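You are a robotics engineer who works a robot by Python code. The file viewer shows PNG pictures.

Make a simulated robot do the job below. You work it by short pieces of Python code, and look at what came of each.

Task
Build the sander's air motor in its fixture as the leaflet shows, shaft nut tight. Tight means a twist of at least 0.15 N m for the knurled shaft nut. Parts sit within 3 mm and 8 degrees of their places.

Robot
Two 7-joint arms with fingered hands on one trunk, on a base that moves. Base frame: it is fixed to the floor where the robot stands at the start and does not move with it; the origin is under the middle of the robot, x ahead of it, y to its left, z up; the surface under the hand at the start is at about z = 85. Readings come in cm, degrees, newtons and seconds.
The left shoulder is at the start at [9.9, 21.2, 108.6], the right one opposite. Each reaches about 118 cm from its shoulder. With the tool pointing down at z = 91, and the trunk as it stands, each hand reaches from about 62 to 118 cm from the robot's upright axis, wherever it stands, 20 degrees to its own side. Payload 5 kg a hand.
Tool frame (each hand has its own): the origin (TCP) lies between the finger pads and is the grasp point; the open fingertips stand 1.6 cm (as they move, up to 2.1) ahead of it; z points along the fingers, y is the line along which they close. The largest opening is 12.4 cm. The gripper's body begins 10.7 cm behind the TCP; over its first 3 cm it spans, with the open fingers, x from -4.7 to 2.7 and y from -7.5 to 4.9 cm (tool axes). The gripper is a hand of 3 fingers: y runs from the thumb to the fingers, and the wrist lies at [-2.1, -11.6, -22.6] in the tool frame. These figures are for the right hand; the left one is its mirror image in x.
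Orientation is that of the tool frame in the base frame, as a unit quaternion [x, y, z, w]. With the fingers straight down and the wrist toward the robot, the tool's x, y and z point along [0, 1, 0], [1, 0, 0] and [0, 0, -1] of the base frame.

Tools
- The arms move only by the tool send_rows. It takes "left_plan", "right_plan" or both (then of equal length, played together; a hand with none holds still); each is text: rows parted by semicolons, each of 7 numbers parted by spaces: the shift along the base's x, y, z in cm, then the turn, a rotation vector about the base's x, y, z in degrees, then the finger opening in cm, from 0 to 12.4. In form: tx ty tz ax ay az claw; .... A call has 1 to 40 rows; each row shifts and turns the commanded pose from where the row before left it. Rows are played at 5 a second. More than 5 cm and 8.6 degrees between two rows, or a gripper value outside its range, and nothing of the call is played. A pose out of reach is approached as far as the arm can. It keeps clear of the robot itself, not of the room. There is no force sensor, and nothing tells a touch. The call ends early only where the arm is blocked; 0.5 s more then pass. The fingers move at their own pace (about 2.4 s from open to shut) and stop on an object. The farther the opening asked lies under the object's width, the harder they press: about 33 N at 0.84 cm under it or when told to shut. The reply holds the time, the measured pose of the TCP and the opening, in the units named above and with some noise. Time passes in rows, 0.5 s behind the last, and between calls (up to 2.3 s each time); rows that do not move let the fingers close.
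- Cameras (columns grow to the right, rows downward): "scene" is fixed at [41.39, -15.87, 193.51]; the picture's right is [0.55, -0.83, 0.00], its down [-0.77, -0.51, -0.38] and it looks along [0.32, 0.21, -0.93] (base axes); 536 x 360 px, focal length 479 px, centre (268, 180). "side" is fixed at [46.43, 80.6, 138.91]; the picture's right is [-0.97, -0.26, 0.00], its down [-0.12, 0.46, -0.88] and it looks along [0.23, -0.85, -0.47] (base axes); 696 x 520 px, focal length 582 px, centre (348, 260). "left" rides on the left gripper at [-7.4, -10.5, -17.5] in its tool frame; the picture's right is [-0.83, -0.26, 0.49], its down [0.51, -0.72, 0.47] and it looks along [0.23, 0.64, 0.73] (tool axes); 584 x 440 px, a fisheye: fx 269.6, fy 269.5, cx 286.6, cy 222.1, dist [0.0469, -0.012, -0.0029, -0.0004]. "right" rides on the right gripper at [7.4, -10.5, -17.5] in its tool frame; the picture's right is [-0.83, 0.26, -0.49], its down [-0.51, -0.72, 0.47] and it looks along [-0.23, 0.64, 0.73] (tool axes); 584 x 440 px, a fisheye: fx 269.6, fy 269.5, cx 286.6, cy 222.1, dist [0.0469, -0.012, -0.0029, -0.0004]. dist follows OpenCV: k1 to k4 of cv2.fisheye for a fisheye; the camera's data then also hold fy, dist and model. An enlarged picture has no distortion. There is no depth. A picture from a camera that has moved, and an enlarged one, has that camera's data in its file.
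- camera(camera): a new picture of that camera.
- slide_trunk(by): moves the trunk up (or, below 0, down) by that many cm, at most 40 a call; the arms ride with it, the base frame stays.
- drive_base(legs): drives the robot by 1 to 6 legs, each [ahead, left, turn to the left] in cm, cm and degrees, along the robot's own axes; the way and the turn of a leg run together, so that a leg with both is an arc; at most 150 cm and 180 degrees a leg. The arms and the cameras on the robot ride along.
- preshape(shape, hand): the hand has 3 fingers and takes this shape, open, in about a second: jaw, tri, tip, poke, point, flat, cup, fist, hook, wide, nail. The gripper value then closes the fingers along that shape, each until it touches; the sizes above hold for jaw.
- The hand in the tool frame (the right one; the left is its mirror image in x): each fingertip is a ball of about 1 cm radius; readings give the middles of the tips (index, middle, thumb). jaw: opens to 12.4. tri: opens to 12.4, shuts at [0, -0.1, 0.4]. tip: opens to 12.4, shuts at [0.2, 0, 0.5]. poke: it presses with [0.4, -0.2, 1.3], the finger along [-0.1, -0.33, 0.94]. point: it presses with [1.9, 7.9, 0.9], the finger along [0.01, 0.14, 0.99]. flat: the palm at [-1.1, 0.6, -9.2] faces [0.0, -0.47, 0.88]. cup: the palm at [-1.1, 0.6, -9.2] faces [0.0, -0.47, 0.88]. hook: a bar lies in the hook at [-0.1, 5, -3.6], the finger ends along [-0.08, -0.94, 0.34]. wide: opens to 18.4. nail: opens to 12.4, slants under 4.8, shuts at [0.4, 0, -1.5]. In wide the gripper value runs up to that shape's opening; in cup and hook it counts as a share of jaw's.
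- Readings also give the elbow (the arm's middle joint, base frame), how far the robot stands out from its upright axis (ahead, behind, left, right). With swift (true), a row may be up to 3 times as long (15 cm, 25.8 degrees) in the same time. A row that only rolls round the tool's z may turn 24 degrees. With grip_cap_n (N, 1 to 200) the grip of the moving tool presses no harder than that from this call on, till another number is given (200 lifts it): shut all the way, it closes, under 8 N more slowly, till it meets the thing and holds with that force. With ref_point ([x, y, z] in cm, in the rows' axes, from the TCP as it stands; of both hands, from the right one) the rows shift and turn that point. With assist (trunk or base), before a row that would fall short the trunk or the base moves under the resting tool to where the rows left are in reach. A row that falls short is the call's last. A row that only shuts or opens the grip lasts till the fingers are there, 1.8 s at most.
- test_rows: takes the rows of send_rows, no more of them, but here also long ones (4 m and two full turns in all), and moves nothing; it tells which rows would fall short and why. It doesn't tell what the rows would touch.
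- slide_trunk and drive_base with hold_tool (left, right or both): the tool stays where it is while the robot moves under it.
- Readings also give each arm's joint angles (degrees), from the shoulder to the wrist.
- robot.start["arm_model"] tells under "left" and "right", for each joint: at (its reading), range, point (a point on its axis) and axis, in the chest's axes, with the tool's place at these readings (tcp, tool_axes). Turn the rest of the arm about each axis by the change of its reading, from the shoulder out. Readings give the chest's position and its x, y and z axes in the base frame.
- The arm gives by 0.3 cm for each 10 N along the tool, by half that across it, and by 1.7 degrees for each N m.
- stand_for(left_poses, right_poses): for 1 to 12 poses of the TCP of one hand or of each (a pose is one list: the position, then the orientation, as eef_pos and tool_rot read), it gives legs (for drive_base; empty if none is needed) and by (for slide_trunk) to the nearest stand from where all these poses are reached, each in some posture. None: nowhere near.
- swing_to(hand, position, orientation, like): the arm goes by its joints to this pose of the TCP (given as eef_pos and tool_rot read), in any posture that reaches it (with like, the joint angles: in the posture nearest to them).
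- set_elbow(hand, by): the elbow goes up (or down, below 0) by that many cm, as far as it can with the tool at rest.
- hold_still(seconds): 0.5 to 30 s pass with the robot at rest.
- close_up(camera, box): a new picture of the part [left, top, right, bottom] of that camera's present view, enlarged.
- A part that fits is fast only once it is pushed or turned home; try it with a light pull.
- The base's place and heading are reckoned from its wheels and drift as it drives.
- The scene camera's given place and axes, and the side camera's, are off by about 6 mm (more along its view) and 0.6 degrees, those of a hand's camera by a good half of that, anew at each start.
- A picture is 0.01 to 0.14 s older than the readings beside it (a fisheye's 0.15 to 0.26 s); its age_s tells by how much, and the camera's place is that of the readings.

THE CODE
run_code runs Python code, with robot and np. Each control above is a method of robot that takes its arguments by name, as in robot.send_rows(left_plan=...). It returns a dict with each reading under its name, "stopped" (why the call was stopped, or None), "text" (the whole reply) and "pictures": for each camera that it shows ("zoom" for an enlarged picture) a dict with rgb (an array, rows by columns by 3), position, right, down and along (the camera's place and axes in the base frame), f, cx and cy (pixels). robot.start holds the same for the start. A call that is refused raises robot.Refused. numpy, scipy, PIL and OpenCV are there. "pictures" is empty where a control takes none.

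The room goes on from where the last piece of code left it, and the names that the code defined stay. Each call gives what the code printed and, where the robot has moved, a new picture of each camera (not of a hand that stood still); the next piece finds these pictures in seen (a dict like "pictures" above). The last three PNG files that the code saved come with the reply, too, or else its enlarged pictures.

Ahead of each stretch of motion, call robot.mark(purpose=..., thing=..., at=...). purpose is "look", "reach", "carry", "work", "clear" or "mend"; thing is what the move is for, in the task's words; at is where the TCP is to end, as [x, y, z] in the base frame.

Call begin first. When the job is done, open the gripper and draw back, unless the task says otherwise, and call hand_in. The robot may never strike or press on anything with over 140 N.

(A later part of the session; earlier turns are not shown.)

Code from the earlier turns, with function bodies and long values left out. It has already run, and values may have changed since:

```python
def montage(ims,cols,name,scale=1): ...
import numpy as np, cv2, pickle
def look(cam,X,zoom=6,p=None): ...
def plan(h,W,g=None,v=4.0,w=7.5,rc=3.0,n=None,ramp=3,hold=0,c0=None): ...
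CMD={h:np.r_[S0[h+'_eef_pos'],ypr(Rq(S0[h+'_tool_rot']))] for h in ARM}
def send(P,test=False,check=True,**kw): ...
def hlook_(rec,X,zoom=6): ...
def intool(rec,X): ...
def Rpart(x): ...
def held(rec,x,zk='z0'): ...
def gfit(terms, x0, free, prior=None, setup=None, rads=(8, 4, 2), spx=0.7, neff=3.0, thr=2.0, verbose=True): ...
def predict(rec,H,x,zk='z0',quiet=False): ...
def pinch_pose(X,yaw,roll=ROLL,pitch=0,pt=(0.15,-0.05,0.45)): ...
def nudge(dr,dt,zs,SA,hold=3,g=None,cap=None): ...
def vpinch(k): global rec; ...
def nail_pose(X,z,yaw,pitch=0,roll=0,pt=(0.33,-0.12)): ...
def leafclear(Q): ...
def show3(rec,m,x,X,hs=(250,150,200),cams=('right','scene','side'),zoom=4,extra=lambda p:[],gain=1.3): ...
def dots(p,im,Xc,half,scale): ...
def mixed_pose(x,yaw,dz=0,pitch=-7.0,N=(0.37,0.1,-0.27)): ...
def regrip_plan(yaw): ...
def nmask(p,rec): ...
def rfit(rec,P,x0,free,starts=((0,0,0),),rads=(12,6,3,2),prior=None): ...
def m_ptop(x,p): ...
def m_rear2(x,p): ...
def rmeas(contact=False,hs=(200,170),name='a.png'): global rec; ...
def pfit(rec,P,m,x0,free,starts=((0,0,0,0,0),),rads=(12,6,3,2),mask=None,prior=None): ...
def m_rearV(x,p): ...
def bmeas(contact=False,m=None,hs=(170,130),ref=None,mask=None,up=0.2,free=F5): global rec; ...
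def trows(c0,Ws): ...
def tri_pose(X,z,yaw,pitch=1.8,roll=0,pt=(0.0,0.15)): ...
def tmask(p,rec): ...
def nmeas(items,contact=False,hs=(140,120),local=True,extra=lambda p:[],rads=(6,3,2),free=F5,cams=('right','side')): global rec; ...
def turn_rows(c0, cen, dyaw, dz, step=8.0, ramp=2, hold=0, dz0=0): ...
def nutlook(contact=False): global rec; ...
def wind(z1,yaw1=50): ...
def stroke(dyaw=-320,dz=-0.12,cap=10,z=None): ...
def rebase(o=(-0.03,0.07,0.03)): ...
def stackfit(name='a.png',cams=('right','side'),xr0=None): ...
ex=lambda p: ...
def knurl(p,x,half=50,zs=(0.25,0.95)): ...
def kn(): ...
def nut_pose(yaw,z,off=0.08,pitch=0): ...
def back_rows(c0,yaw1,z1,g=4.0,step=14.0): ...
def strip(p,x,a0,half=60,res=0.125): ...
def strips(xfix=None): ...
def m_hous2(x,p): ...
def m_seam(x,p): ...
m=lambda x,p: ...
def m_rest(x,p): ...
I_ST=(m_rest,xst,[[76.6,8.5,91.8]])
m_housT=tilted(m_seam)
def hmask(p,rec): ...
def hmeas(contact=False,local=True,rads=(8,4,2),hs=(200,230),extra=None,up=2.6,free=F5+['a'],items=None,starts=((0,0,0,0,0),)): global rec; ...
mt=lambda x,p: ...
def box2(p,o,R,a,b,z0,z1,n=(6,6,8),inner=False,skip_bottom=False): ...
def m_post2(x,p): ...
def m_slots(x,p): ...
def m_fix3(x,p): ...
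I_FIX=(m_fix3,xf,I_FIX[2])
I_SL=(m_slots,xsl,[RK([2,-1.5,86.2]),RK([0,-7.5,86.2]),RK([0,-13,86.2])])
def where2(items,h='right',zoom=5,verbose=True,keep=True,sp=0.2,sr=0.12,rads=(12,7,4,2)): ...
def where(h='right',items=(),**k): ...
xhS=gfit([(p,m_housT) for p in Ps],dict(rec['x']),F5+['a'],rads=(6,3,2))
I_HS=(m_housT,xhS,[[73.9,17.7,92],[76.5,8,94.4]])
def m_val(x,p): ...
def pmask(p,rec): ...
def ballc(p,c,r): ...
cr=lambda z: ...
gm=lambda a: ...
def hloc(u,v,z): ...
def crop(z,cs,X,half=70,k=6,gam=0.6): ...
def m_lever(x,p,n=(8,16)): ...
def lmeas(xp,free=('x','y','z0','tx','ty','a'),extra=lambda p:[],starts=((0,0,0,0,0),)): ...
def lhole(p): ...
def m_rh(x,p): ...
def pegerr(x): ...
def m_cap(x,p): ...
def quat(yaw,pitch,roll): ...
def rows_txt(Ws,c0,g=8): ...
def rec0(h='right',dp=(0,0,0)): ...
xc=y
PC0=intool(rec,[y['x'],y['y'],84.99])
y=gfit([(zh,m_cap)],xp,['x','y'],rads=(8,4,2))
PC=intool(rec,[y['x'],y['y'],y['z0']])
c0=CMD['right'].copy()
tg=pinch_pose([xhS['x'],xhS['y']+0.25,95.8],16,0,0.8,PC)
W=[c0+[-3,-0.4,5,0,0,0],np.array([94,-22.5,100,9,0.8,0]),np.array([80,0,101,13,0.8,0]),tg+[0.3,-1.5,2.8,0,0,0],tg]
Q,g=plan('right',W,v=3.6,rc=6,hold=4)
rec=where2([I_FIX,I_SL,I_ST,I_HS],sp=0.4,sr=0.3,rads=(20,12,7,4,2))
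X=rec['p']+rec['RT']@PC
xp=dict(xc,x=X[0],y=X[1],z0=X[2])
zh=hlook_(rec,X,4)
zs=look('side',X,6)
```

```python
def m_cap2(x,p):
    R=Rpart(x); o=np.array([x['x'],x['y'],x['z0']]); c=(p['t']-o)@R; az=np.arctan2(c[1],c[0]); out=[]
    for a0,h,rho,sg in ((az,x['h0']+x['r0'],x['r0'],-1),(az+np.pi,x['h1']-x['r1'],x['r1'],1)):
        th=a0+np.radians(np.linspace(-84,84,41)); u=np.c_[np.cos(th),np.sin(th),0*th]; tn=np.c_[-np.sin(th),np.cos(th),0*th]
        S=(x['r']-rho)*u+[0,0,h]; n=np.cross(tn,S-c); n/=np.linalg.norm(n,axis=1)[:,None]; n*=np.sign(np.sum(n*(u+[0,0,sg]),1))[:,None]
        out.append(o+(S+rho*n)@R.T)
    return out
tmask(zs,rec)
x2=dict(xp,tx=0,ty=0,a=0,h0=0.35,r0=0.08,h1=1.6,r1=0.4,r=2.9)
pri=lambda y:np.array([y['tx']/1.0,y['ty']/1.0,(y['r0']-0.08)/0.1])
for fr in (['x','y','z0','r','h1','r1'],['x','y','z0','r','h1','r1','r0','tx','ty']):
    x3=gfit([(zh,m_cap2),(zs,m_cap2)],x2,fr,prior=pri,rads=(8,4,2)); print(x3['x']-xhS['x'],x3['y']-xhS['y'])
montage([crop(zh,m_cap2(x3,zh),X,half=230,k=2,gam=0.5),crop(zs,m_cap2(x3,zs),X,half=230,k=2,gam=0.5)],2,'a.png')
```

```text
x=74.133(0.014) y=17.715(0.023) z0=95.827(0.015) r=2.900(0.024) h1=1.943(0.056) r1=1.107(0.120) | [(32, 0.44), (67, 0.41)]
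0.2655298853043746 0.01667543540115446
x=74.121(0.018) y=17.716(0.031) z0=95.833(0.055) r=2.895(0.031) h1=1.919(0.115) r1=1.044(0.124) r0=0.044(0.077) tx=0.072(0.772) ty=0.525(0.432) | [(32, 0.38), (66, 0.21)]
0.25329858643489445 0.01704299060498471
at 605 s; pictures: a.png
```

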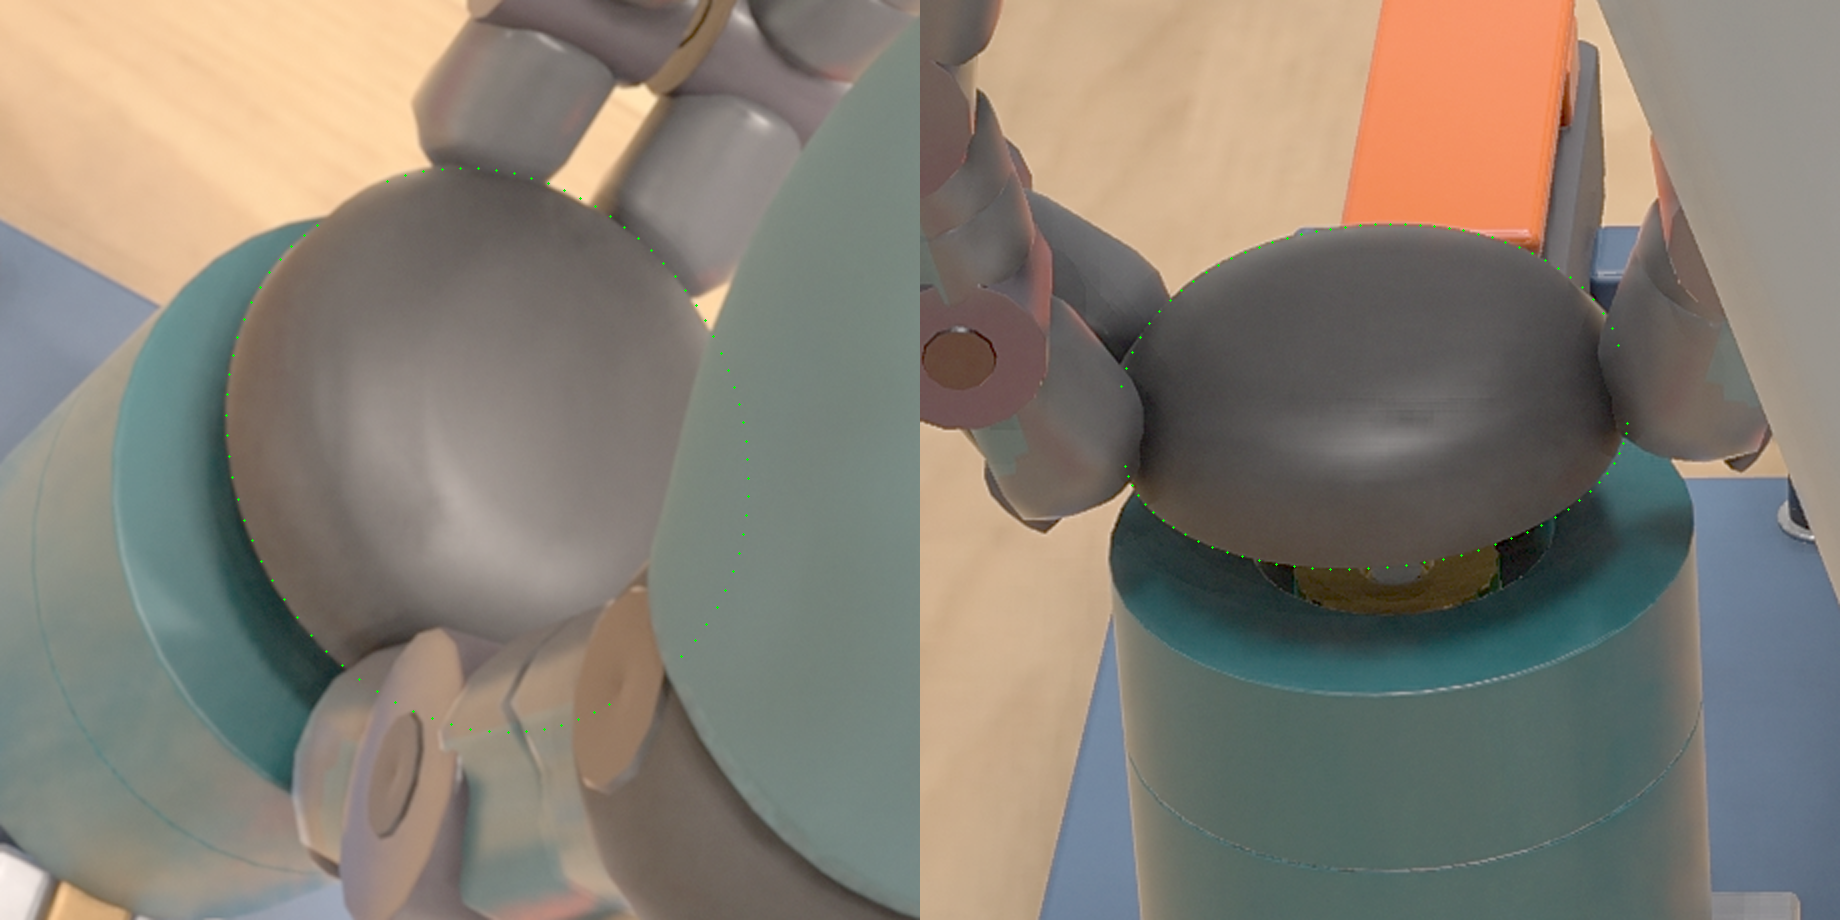

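```python
xk=dict(x3,tx=0,ty=0.3); rec['x']=xk; HC=held(rec,xk)
def cmeas(free=('x','y','z0','tx','ty')):
    global rec,xk,HC
    rec=where2([I_FIX,I_SL,I_ST,I_HS],sp=0.25,sr=0.2,rads=(14,8,4,2))
    xp=predict(rec,HC,xk); X=np.array([xp['x'],xp['y'],xp['z0']+0.5])
    zh=hlook_(rec,X,4); zs=look('side',X,6); tmask(zh,rec); tmask(zs,rec)
    xk=gfit([(zh,m_cap2),(zs,m_cap2)],xp,list(free),prior=lambda y:np.array([(y['tx']-xp['tx'])/1.0,(y['ty']-xp['ty'])/1.0]),rads=(8,4,2)); rec['x']=xk; HC=held(rec,xk)
    e=np.array([xk['x']-xhS['x'],xk['y']-xhS['y']+0.005]); print('off',e.round(3),'rim over housing',round(xk['z0']+xk['h0']-94.89,3),'in hand',HC[0])
    montage([crop(zh,m_cap2(xk,zh),X,half=230,k=2,gam=0.5),crop(zs,m_cap2(xk,zs),X,half=230,k=2,gam=0.5)],2,'a.png'); return e
r=nudge(-0.22,-0.01,[-0.4,-0.7],0,hold=4)
e=cmeas()
```

```text
right t 606.7 pose [74.07 18.06 96.75 16.26  1.05 -0.07] err [ 0.09  0.01 -0.06  0.26  0.25 -0.07] w 4.57 stop None
   q [150.4, 16.3, -83.9, 118.0, -105.4, 88.7, -93.2] tips [[1.28, 3.02, 0.54], [-1.19, 3.08, 0.51], [-0.03, -4.08, 0.36]] chest [24.36, 0.09, 101.56]
   ["right joints allow a turn about the tool's z of: [290.0, -60.0]"]
dx=0.069(0.009) dy=-0.070(0.007) dz=-0.010(0.008) rx=0.014(0.035) ry=-0.136(0.043) rz=-0.126(0.016) | [(24, 0.24), (55, 0.19), (38, 0.11), (90, 0.63), (87, 0.42), (4, 0.34)]
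scores [2496, 2503, 1555, 2494]
true [74.2   17.774 96.79  16.158  1.119  0.015] true-cmd [ 0.222 -0.278 -0.022  0.158  0.319  0.015] true-read [ 0.13  -0.286  0.04 ]
held part at [73.89  17.684 95.103] tilt 0.02 0.29 yaw -0.01
x=73.896(0.011) y=17.595(0.010) z0=95.043(0.010) tx=-0.359(0.222) ty=-0.096(0.274) | [(33, 0.32), (69, 0.16)]
off [ 0.028 -0.099] rim over housing 0.503 in hand [-0.087 -0.376  1.741]
at 607 s; pictures: scene, right, side, a.png
```

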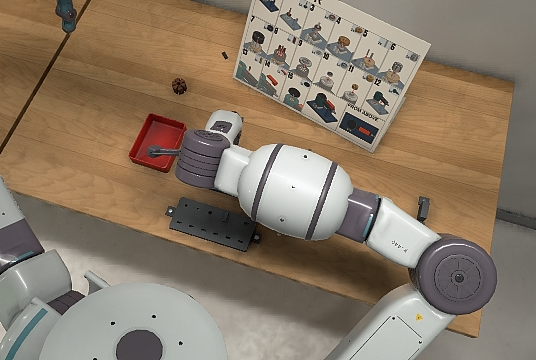

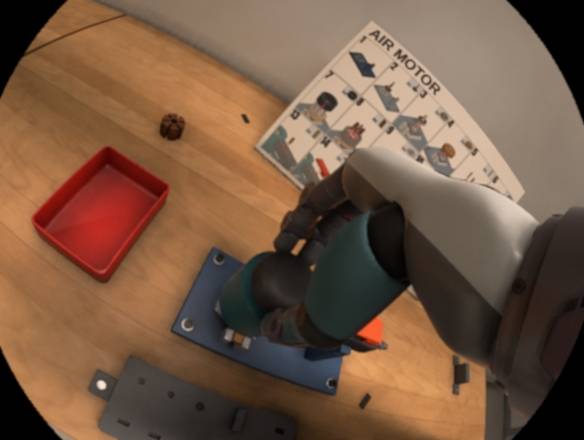

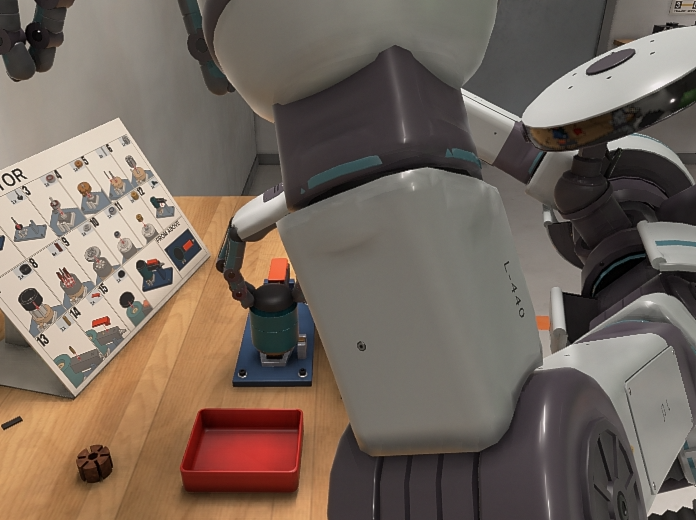

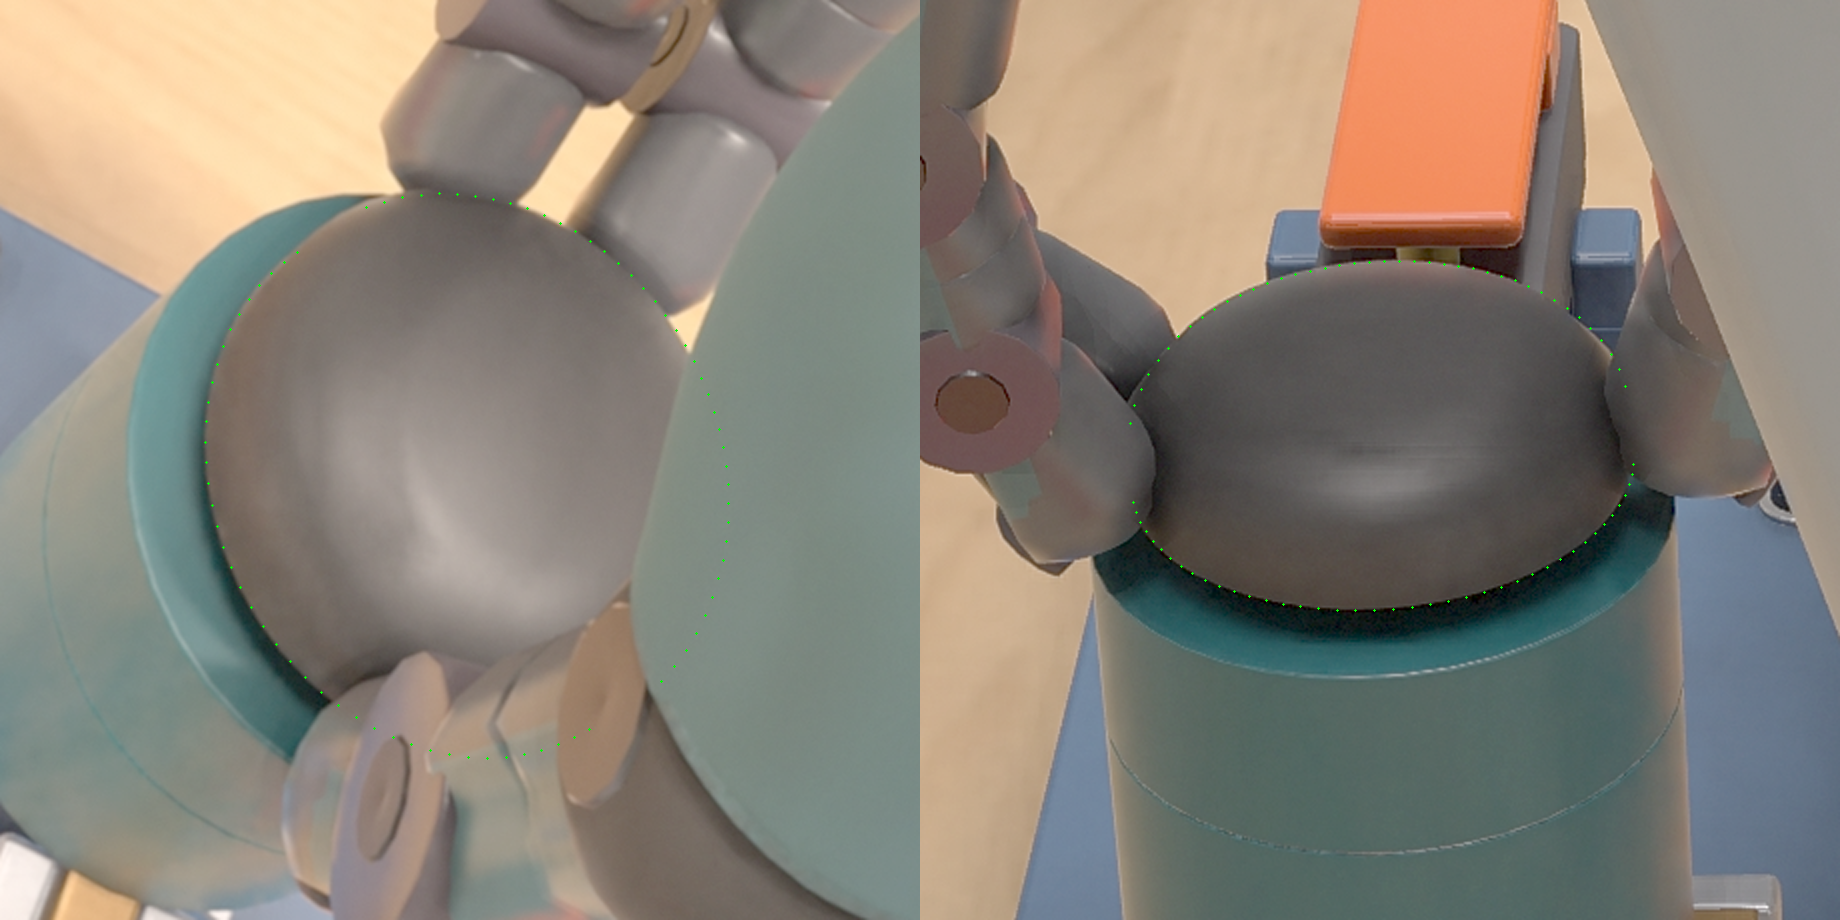

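```python
r=nudge(-0.02,0.065,[-0.03,-0.15,-0.3],0,hold=4)
e=cmeas()
```

```text
right t 608.2 pose [74.13 18.3  96.47 16.35  1.17  0.16] err [ 0.17  0.18 -0.04  0.35  0.37  0.16] w 4.56 stop None
   q [150.3, 16.2, -84.1, 118.0, -105.6, 88.7, -93.0] tips [[1.28, 3.02, 0.54], [-1.19, 3.08, 0.51], [-0.05, -3.89, 0.33]] chest [24.35, 0.09, 101.56]
   ["right joints allow a turn about the tool's z of: [290.0, -60.0]"]
dx=0.054(0.009) dy=-0.108(0.006) dz=0.069(0.009) rx=-0.010(0.035) ry=-0.008(0.044) rz=-0.117(0.016) | [(24, 0.32), (56, 0.36), (38, 0.1), (84, 0.58), (84, 0.42), (4, 0.66)]
scores [2416, 2406, 2423, 2414]
true [74.199 17.876 96.564 16.174  1.129  0.02 ] true-cmd [ 0.241 -0.241  0.051  0.174  0.329  0.02 ] true-read [ 0.069 -0.424  0.094]
held part at [73.895 17.698 94.816] tilt -0.35 -0.10 yaw 0.01
x=73.879(0.012) y=17.792(0.010) z0=94.836(0.010) tx=0.267(0.216) ty=0.512(0.279) | [(34, 0.38), (67, 0.14)]
off [0.011 0.099] rim over housing 0.296 in hand [ 0.008 -0.365  1.721]
at 608 s; pictures: scene, side, a.png
```

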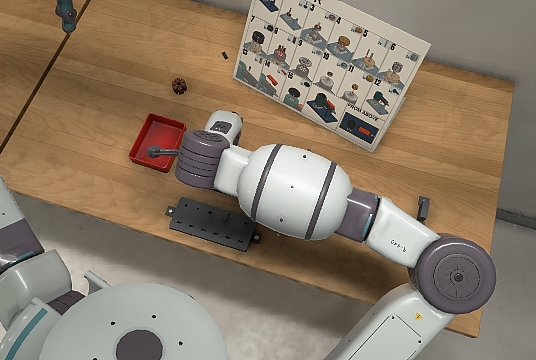

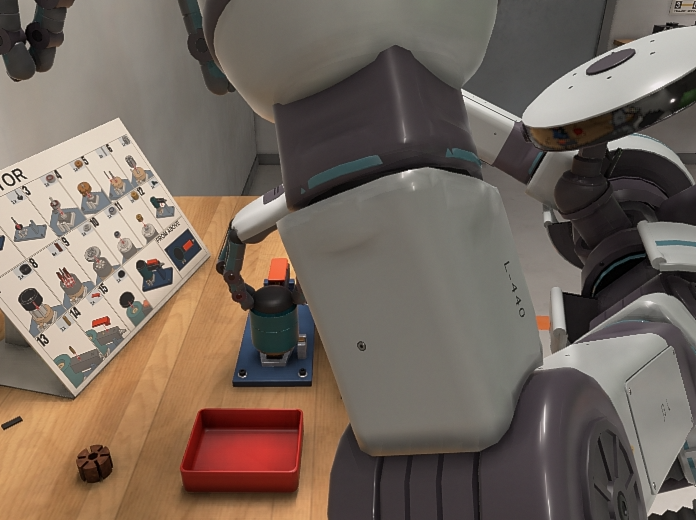

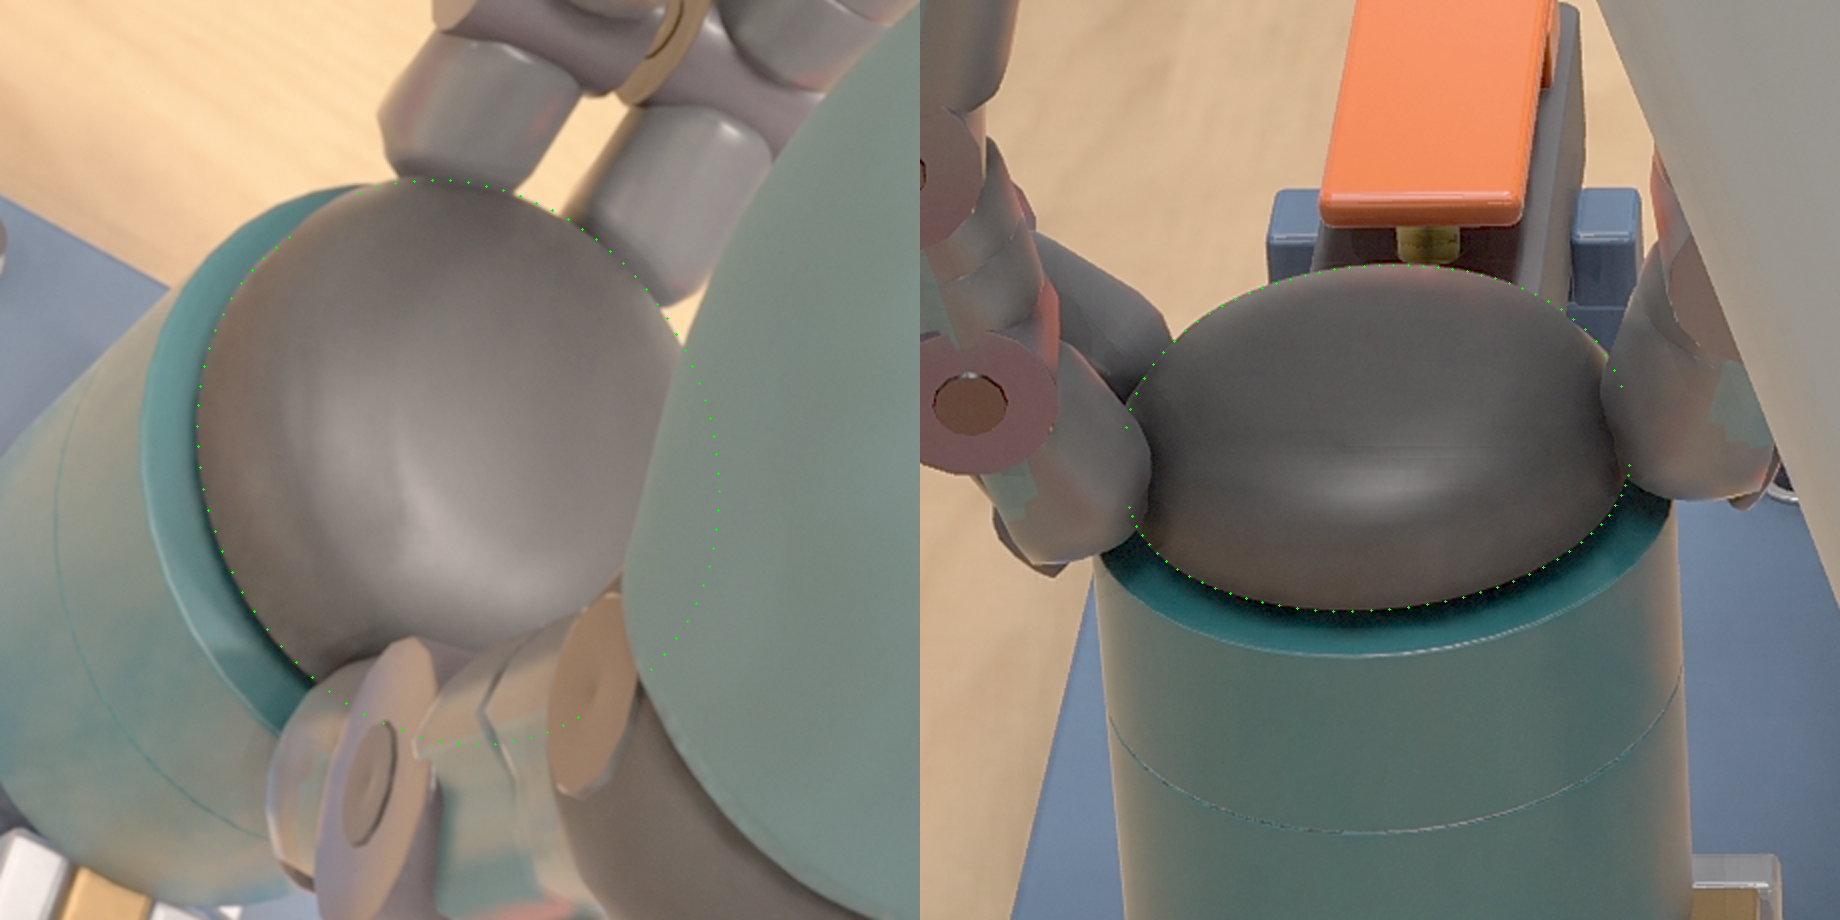

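```python
r=nudge(0,-0.05,[-0.03,-0.15,-0.3,-0.42],0,hold=4)
e=cmeas()
```

```text
right t 610.0 pose [74.09 18.21 96.47 16.42  1.47 -0.05] err [ 0.13  0.14  0.38  0.42  0.67 -0.05] w 4.2 stop None
   q [150.2, 16.3, -84.2, 118.3, -106.2, 88.6, -92.9] tips [[1.19, 2.84, 0.46], [-1.35, 2.81, 0.49], [0.01, -3.66, 0.39]] chest [24.32, 0.09, 101.57]
   ["right joints allow a turn about the tool's z of: [290.0, -60.0]"]
dx=0.122(0.010) dy=-0.096(0.007) dz=0.074(0.009) rx=-0.120(0.036) ry=0.013(0.050) rz=-0.118(0.016) | [(24, 0.51), (56, 0.35), (38, 0.12), (92, 0.53), (83, 0.56), (3, 1.07)]
scores [2374, 2358, 1502, 2375]
true [74.256 17.837 96.396 16.249  1.48  -0.097] true-cmd [ 0.298 -0.23   0.303  0.249  0.68  -0.097] true-read [ 0.166 -0.373 -0.074]
held part at [73.947 17.753 94.666] tilt 0.25 0.14 yaw 0.08
x=73.926(0.013) y=17.721(0.010) z0=94.726(0.010) tx=-0.523(0.219) ty=-0.528(0.308) | [(29, 0.53), (62, 0.32)]
off [0.059 0.027] rim over housing 0.186 in hand [-0.017 -0.392  1.66 ]
at 610 s; pictures: scene, right, side, a.png
```

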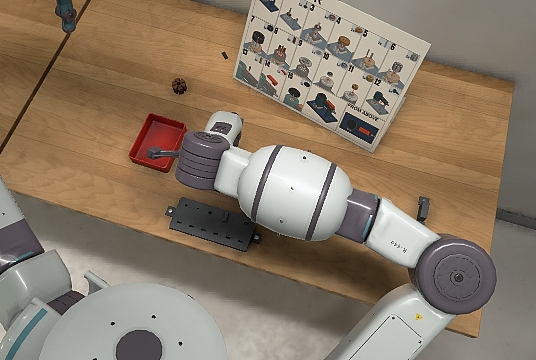

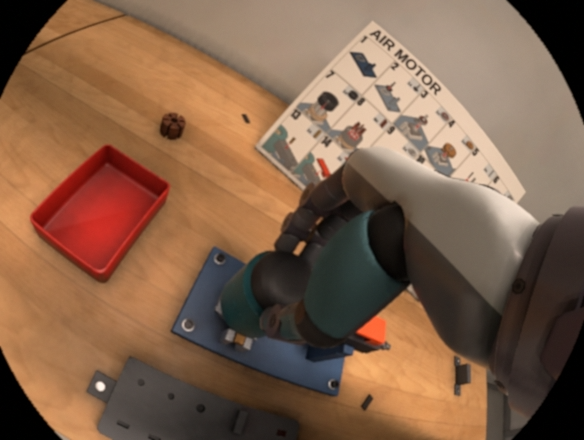

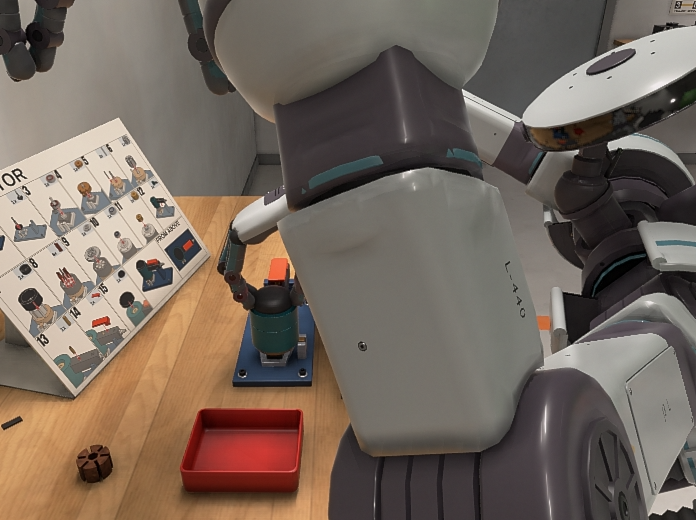

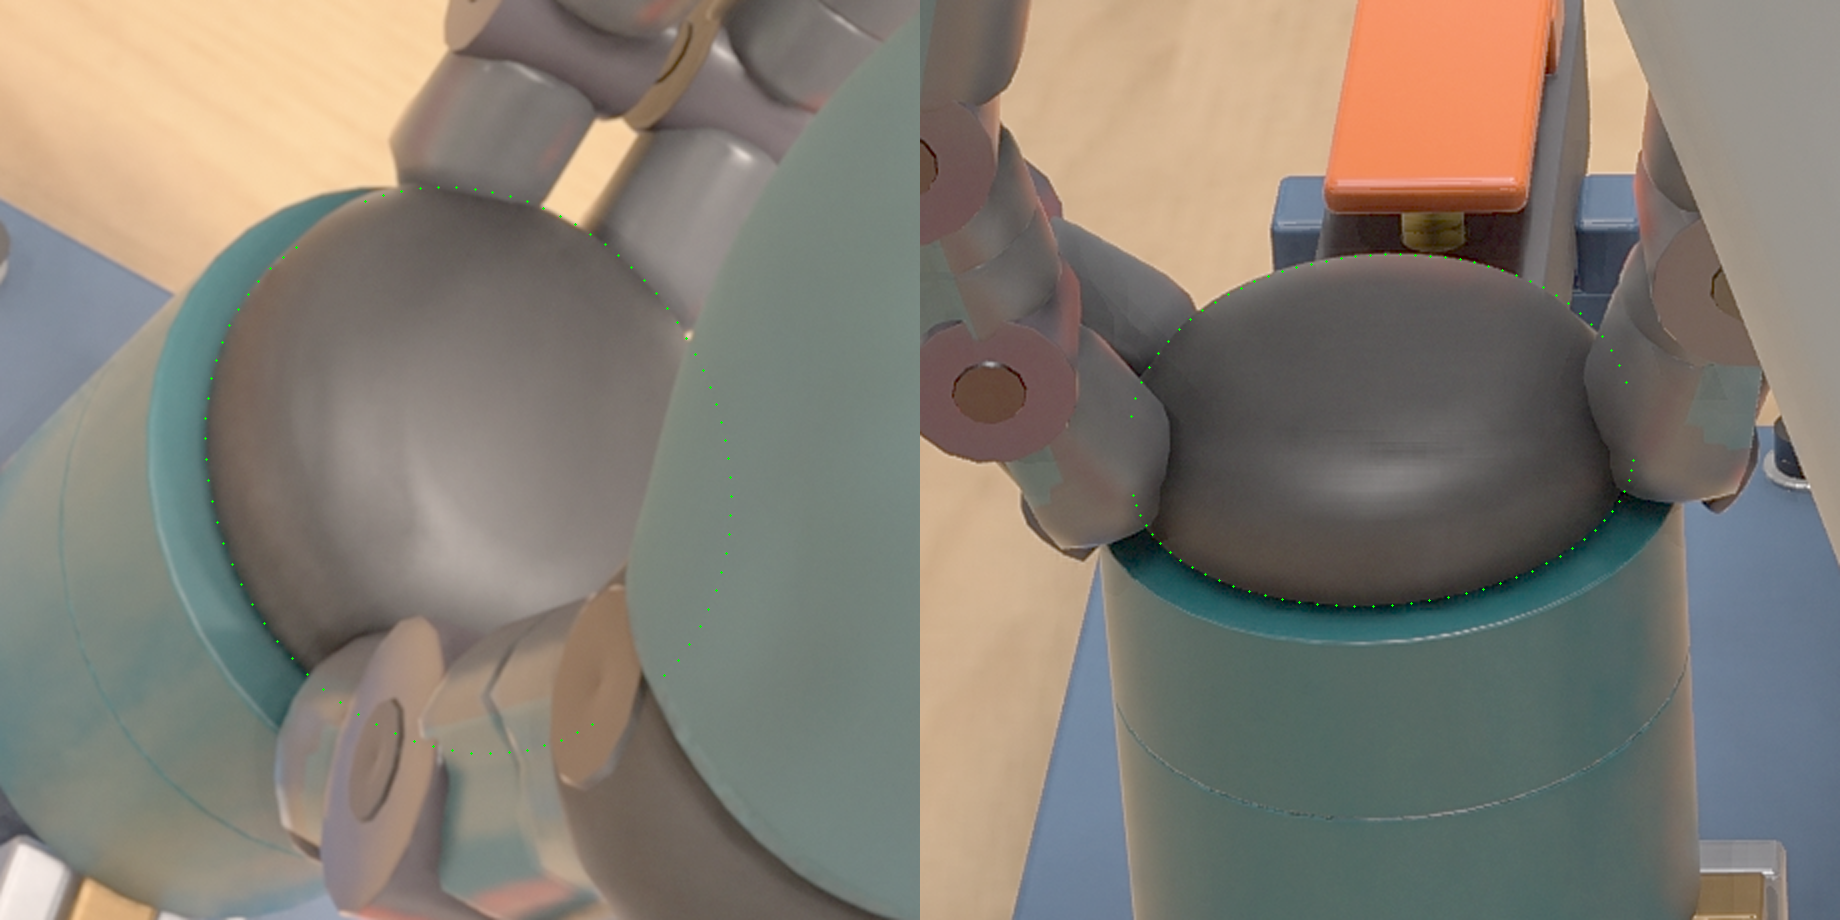

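```python
robot.mark(purpose='clear',thing='cap',at=[74.2,17.8,97.2])
c0=CMD['right'].copy()
Q=np.array([c0+[0,0,z,0,0,0] for z in (0.1,0.25,0.3,0.5,0.9,1.1,1.1,1.1,1.1,1.1)])
r=send({'right':(Q,np.array([6.0,6.8,7.2,7.2,7.2,7.2,7.2,7.2,7.2,7.2]))})
xk0=dict(xk)
rec=where2([I_FIX,I_SL,I_ST,I_HS],sp=0.25,sr=0.2,rads=(14,8,4,2))
def capfit(x0):
    X=np.array([x0['x'],x0['y'],x0['z0']+0.5])
    zh=hlook_(rec,X,4); zs=look('side',X,6); tmask(zh,rec); tmask(zs,rec)
    x=gfit([(zh,m_cap2),(zs,m_cap2)],x0,['x','y','z0','tx','ty'],prior=lambda y:np.array([y['tx']/2.0,y['ty']/2.0]),rads=(10,6,4,2))
    print('off',round(x['x']-xhS['x'],3),round(x['y']-xhS['y'],3),'rim over housing',round(x['z0']+x['h0']-94.89,3))
    montage([crop(zh,[],X,half=230,k=2,gam=0.5),crop(zs,[],X,half=230,k=2,gam=0.5),crop(zh,m_cap2(x,zh),X,half=230,k=2,gam=0.5),crop(zs,m_cap2(x,zs),X,half=230,k=2,gam=0.5)],2,'a.png'); return x
xk=capfit(dict(xk0,z0=xk0['z0']-0.08,tx=0,ty=0))
```

```text
right t 612.8 pose [74.08 18.09 97.14 16.35  0.92  0.11] err [ 0.12  0.02 -0.05  0.35  0.12  0.11] w 7.17 stop None
   q [150.6, 16.3, -83.6, 117.7, -105.1, 89.0, -93.5] tips [[1.11, 4.6, 0.46], [-1.33, 4.58, 0.34], [0.03, -4.72, 0.27]] chest [24.36, 0.09, 101.56]
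   ["right joints allow a turn about the tool's z of: [290.0, -60.0]"]
dx=0.067(0.011) dy=-0.088(0.008) dz=-0.092(0.010) rx=-0.077(0.038) ry=-0.163(0.052) rz=-0.177(0.016) | [(24, 0.37), (56, 0.22), (39, 0.15), (96, 0.58), (88, 0.53)]
scores [2501, 2508, 1529, 2492]
true [74.225 17.791 97.241 16.162  1.126  0.001] true-cmd [ 0.267 -0.276  0.048  0.162  0.326  0.001] true-read [ 0.145 -0.299  0.101]
x=73.789(0.010) y=17.694(0.010) z0=94.523(0.011) tx=0.027(0.249) ty=0.749(0.265) | [(55, 0.27), (80, 0.31)]
off -0.079 -0.005 rim over housing -0.017
at 613 s; pictures: scene, right, side, a.png
```

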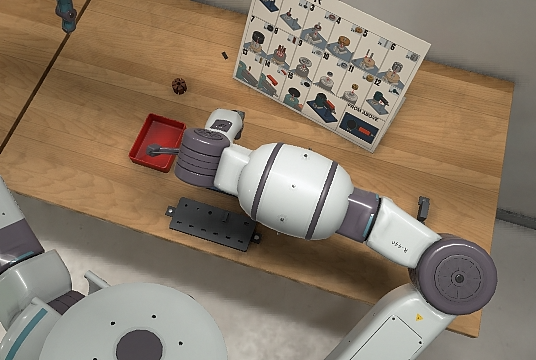

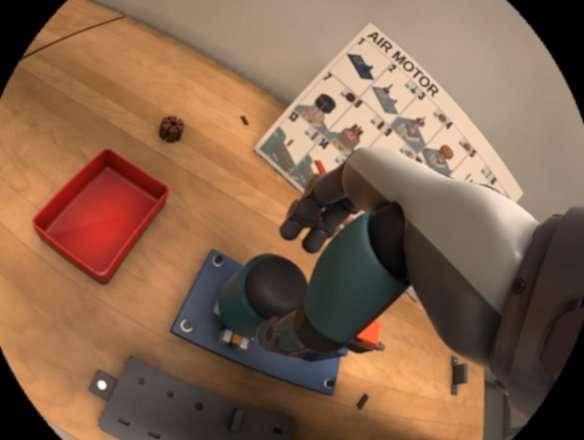

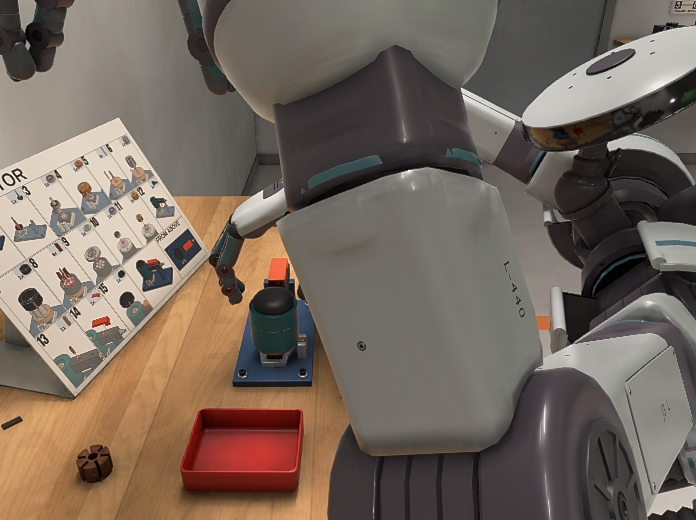

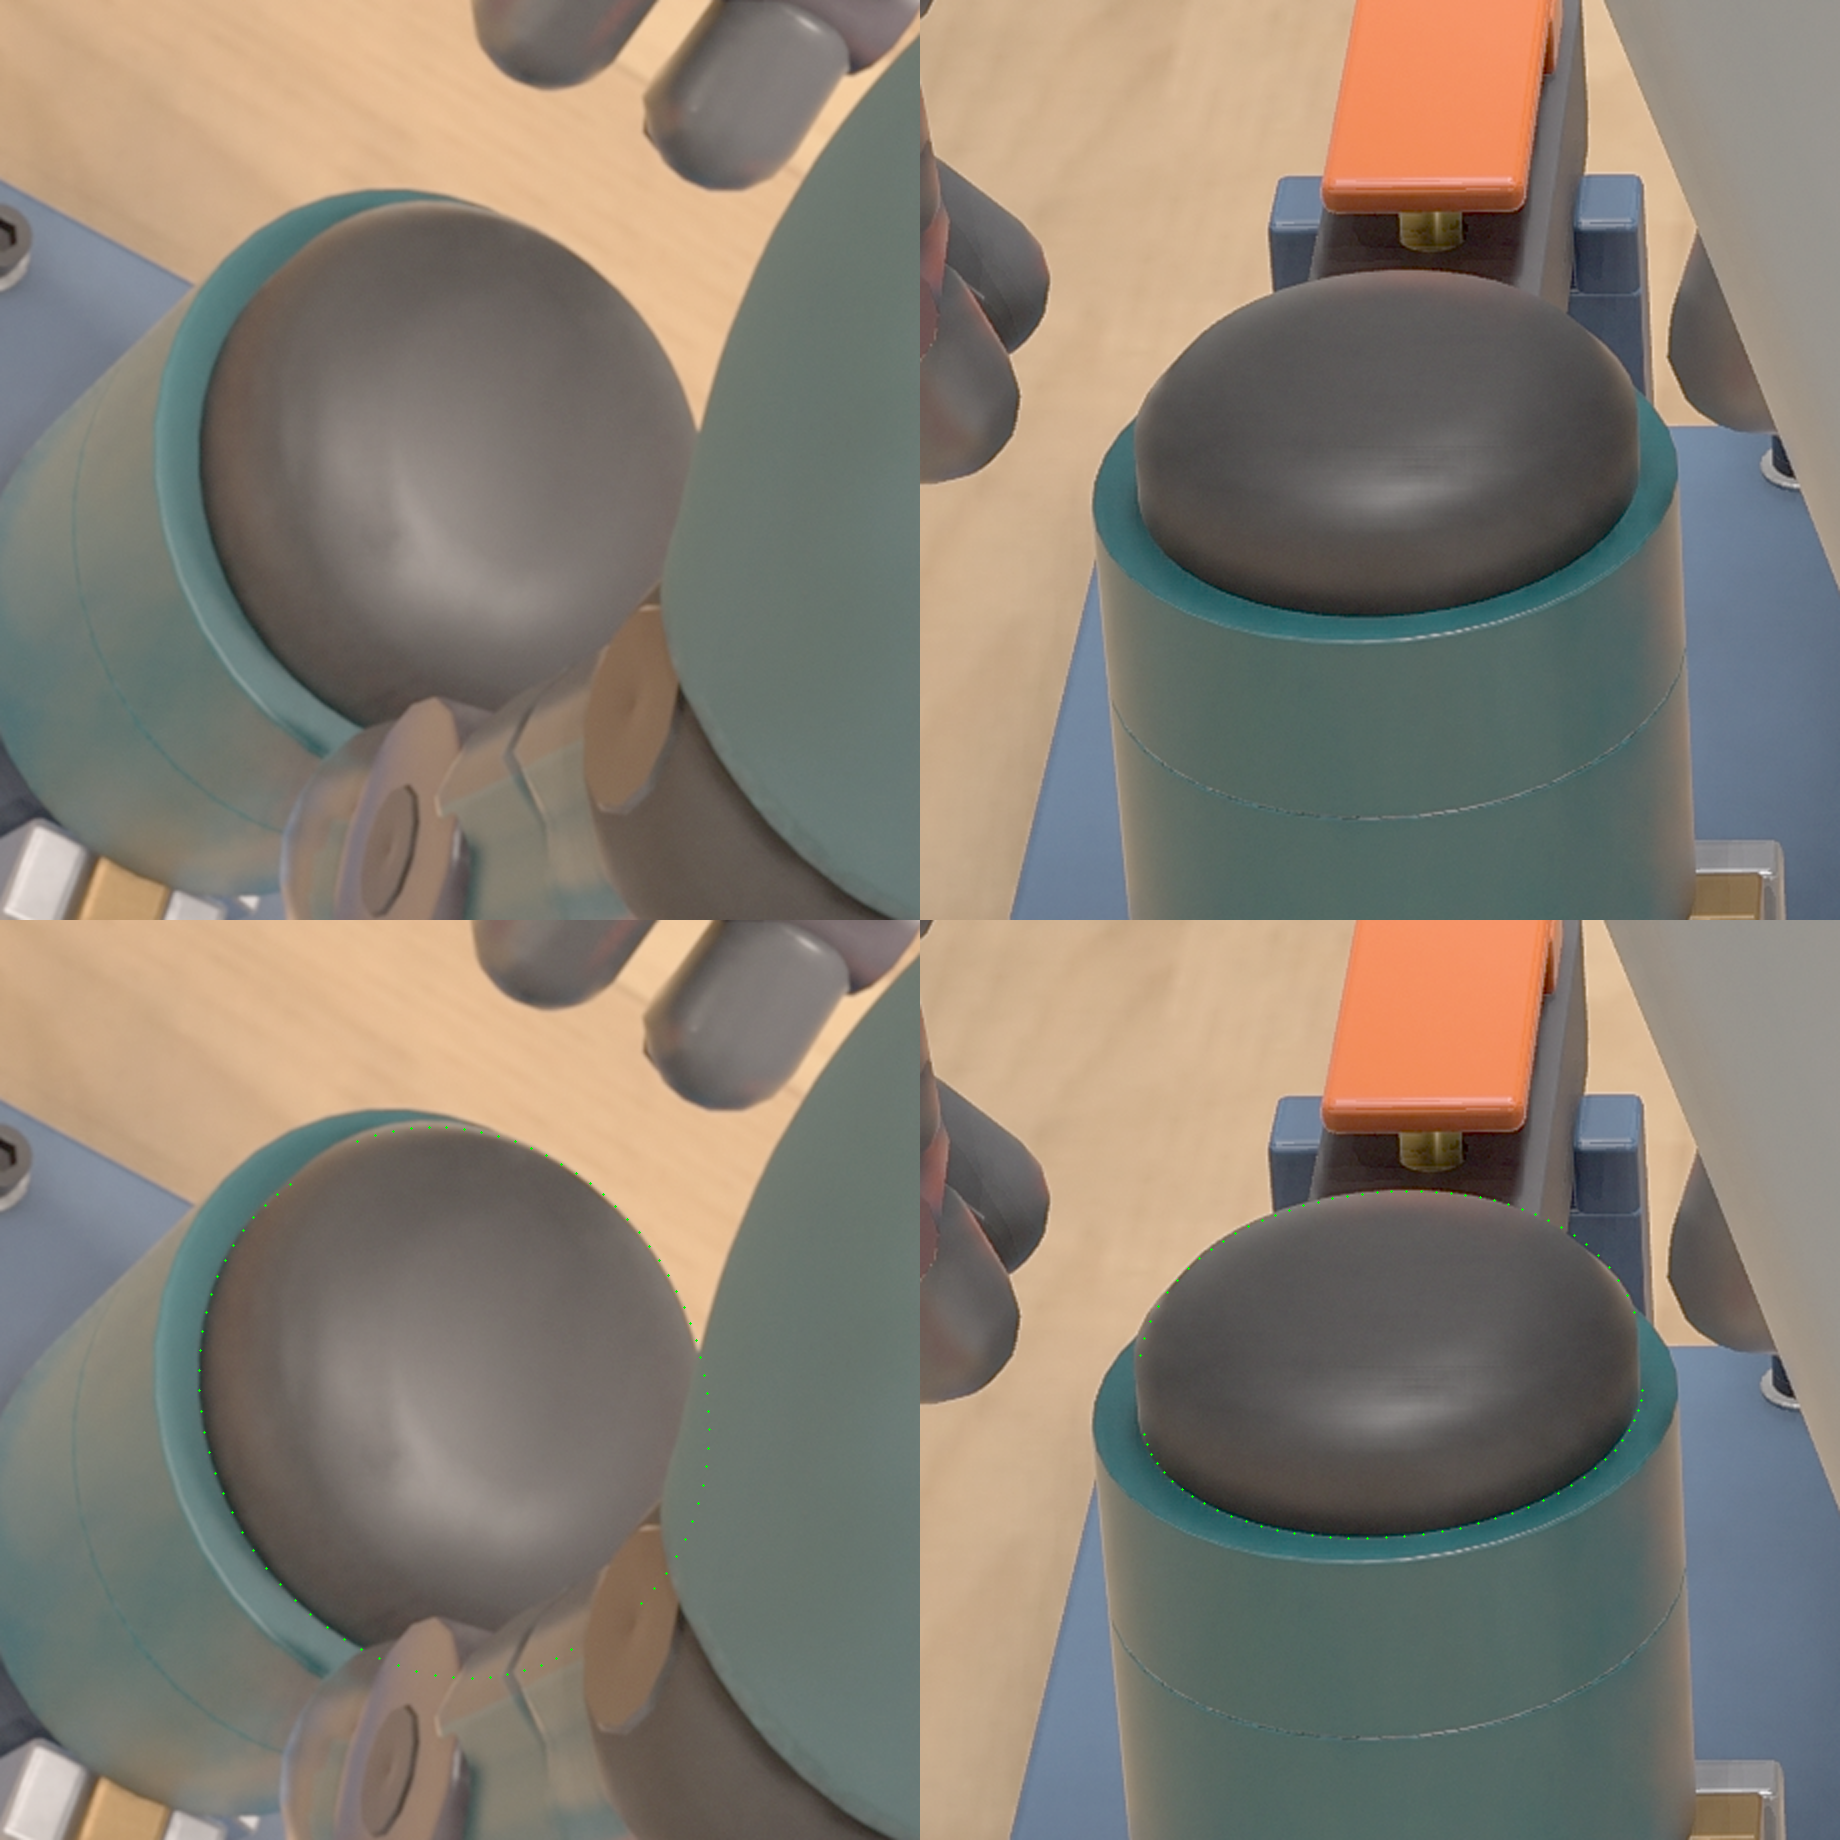

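```python
c0=CMD['right'].copy()
tg=np.array([76,-16,113,12,1,0.0])
robot.mark(purpose='clear',thing='cap',at=[76.0,-16.0,113.0])
Q,g=plan('right',[c0+[0,0,7,0,0,0],tg],g=12.4,v=4.0,rc=5,hold=1); print(len(Q),leafclear(Q).min())
r=send({'right':(Q,g)})
X=hloc(0,-4,93)
ims=[gm(look('scene',X,4)['rgb']),gm(look('side',X,4)['rgb']),gm(look('right',X,3)['rgb']),gm(look('left',X,5)['rgb'])]
montage(ims,2,'a.png',1.4)
```

```text
15 18.8
right t 616.0 pose [ 76.23 -16.12 112.95  12.75   1.24   0.11] err [ 0.23 -0.12 -0.05  0.75  0.24  0.11] w 11.85 stop None
   q [155.7, 54.5, -70.3, 120.0, -87.7, 95.0, -125.2] tips [[1.29, 7.11, 0.38], [-1.21, 7.21, 0.54], [-0.02, -7.35, 0.25]] chest [24.34, 0.09, 101.61]
   ["right joints allow a turn about the tool's z of: [50.0, -40.0]"]
at 616 s; pictures: scene, right, side, a.png
```

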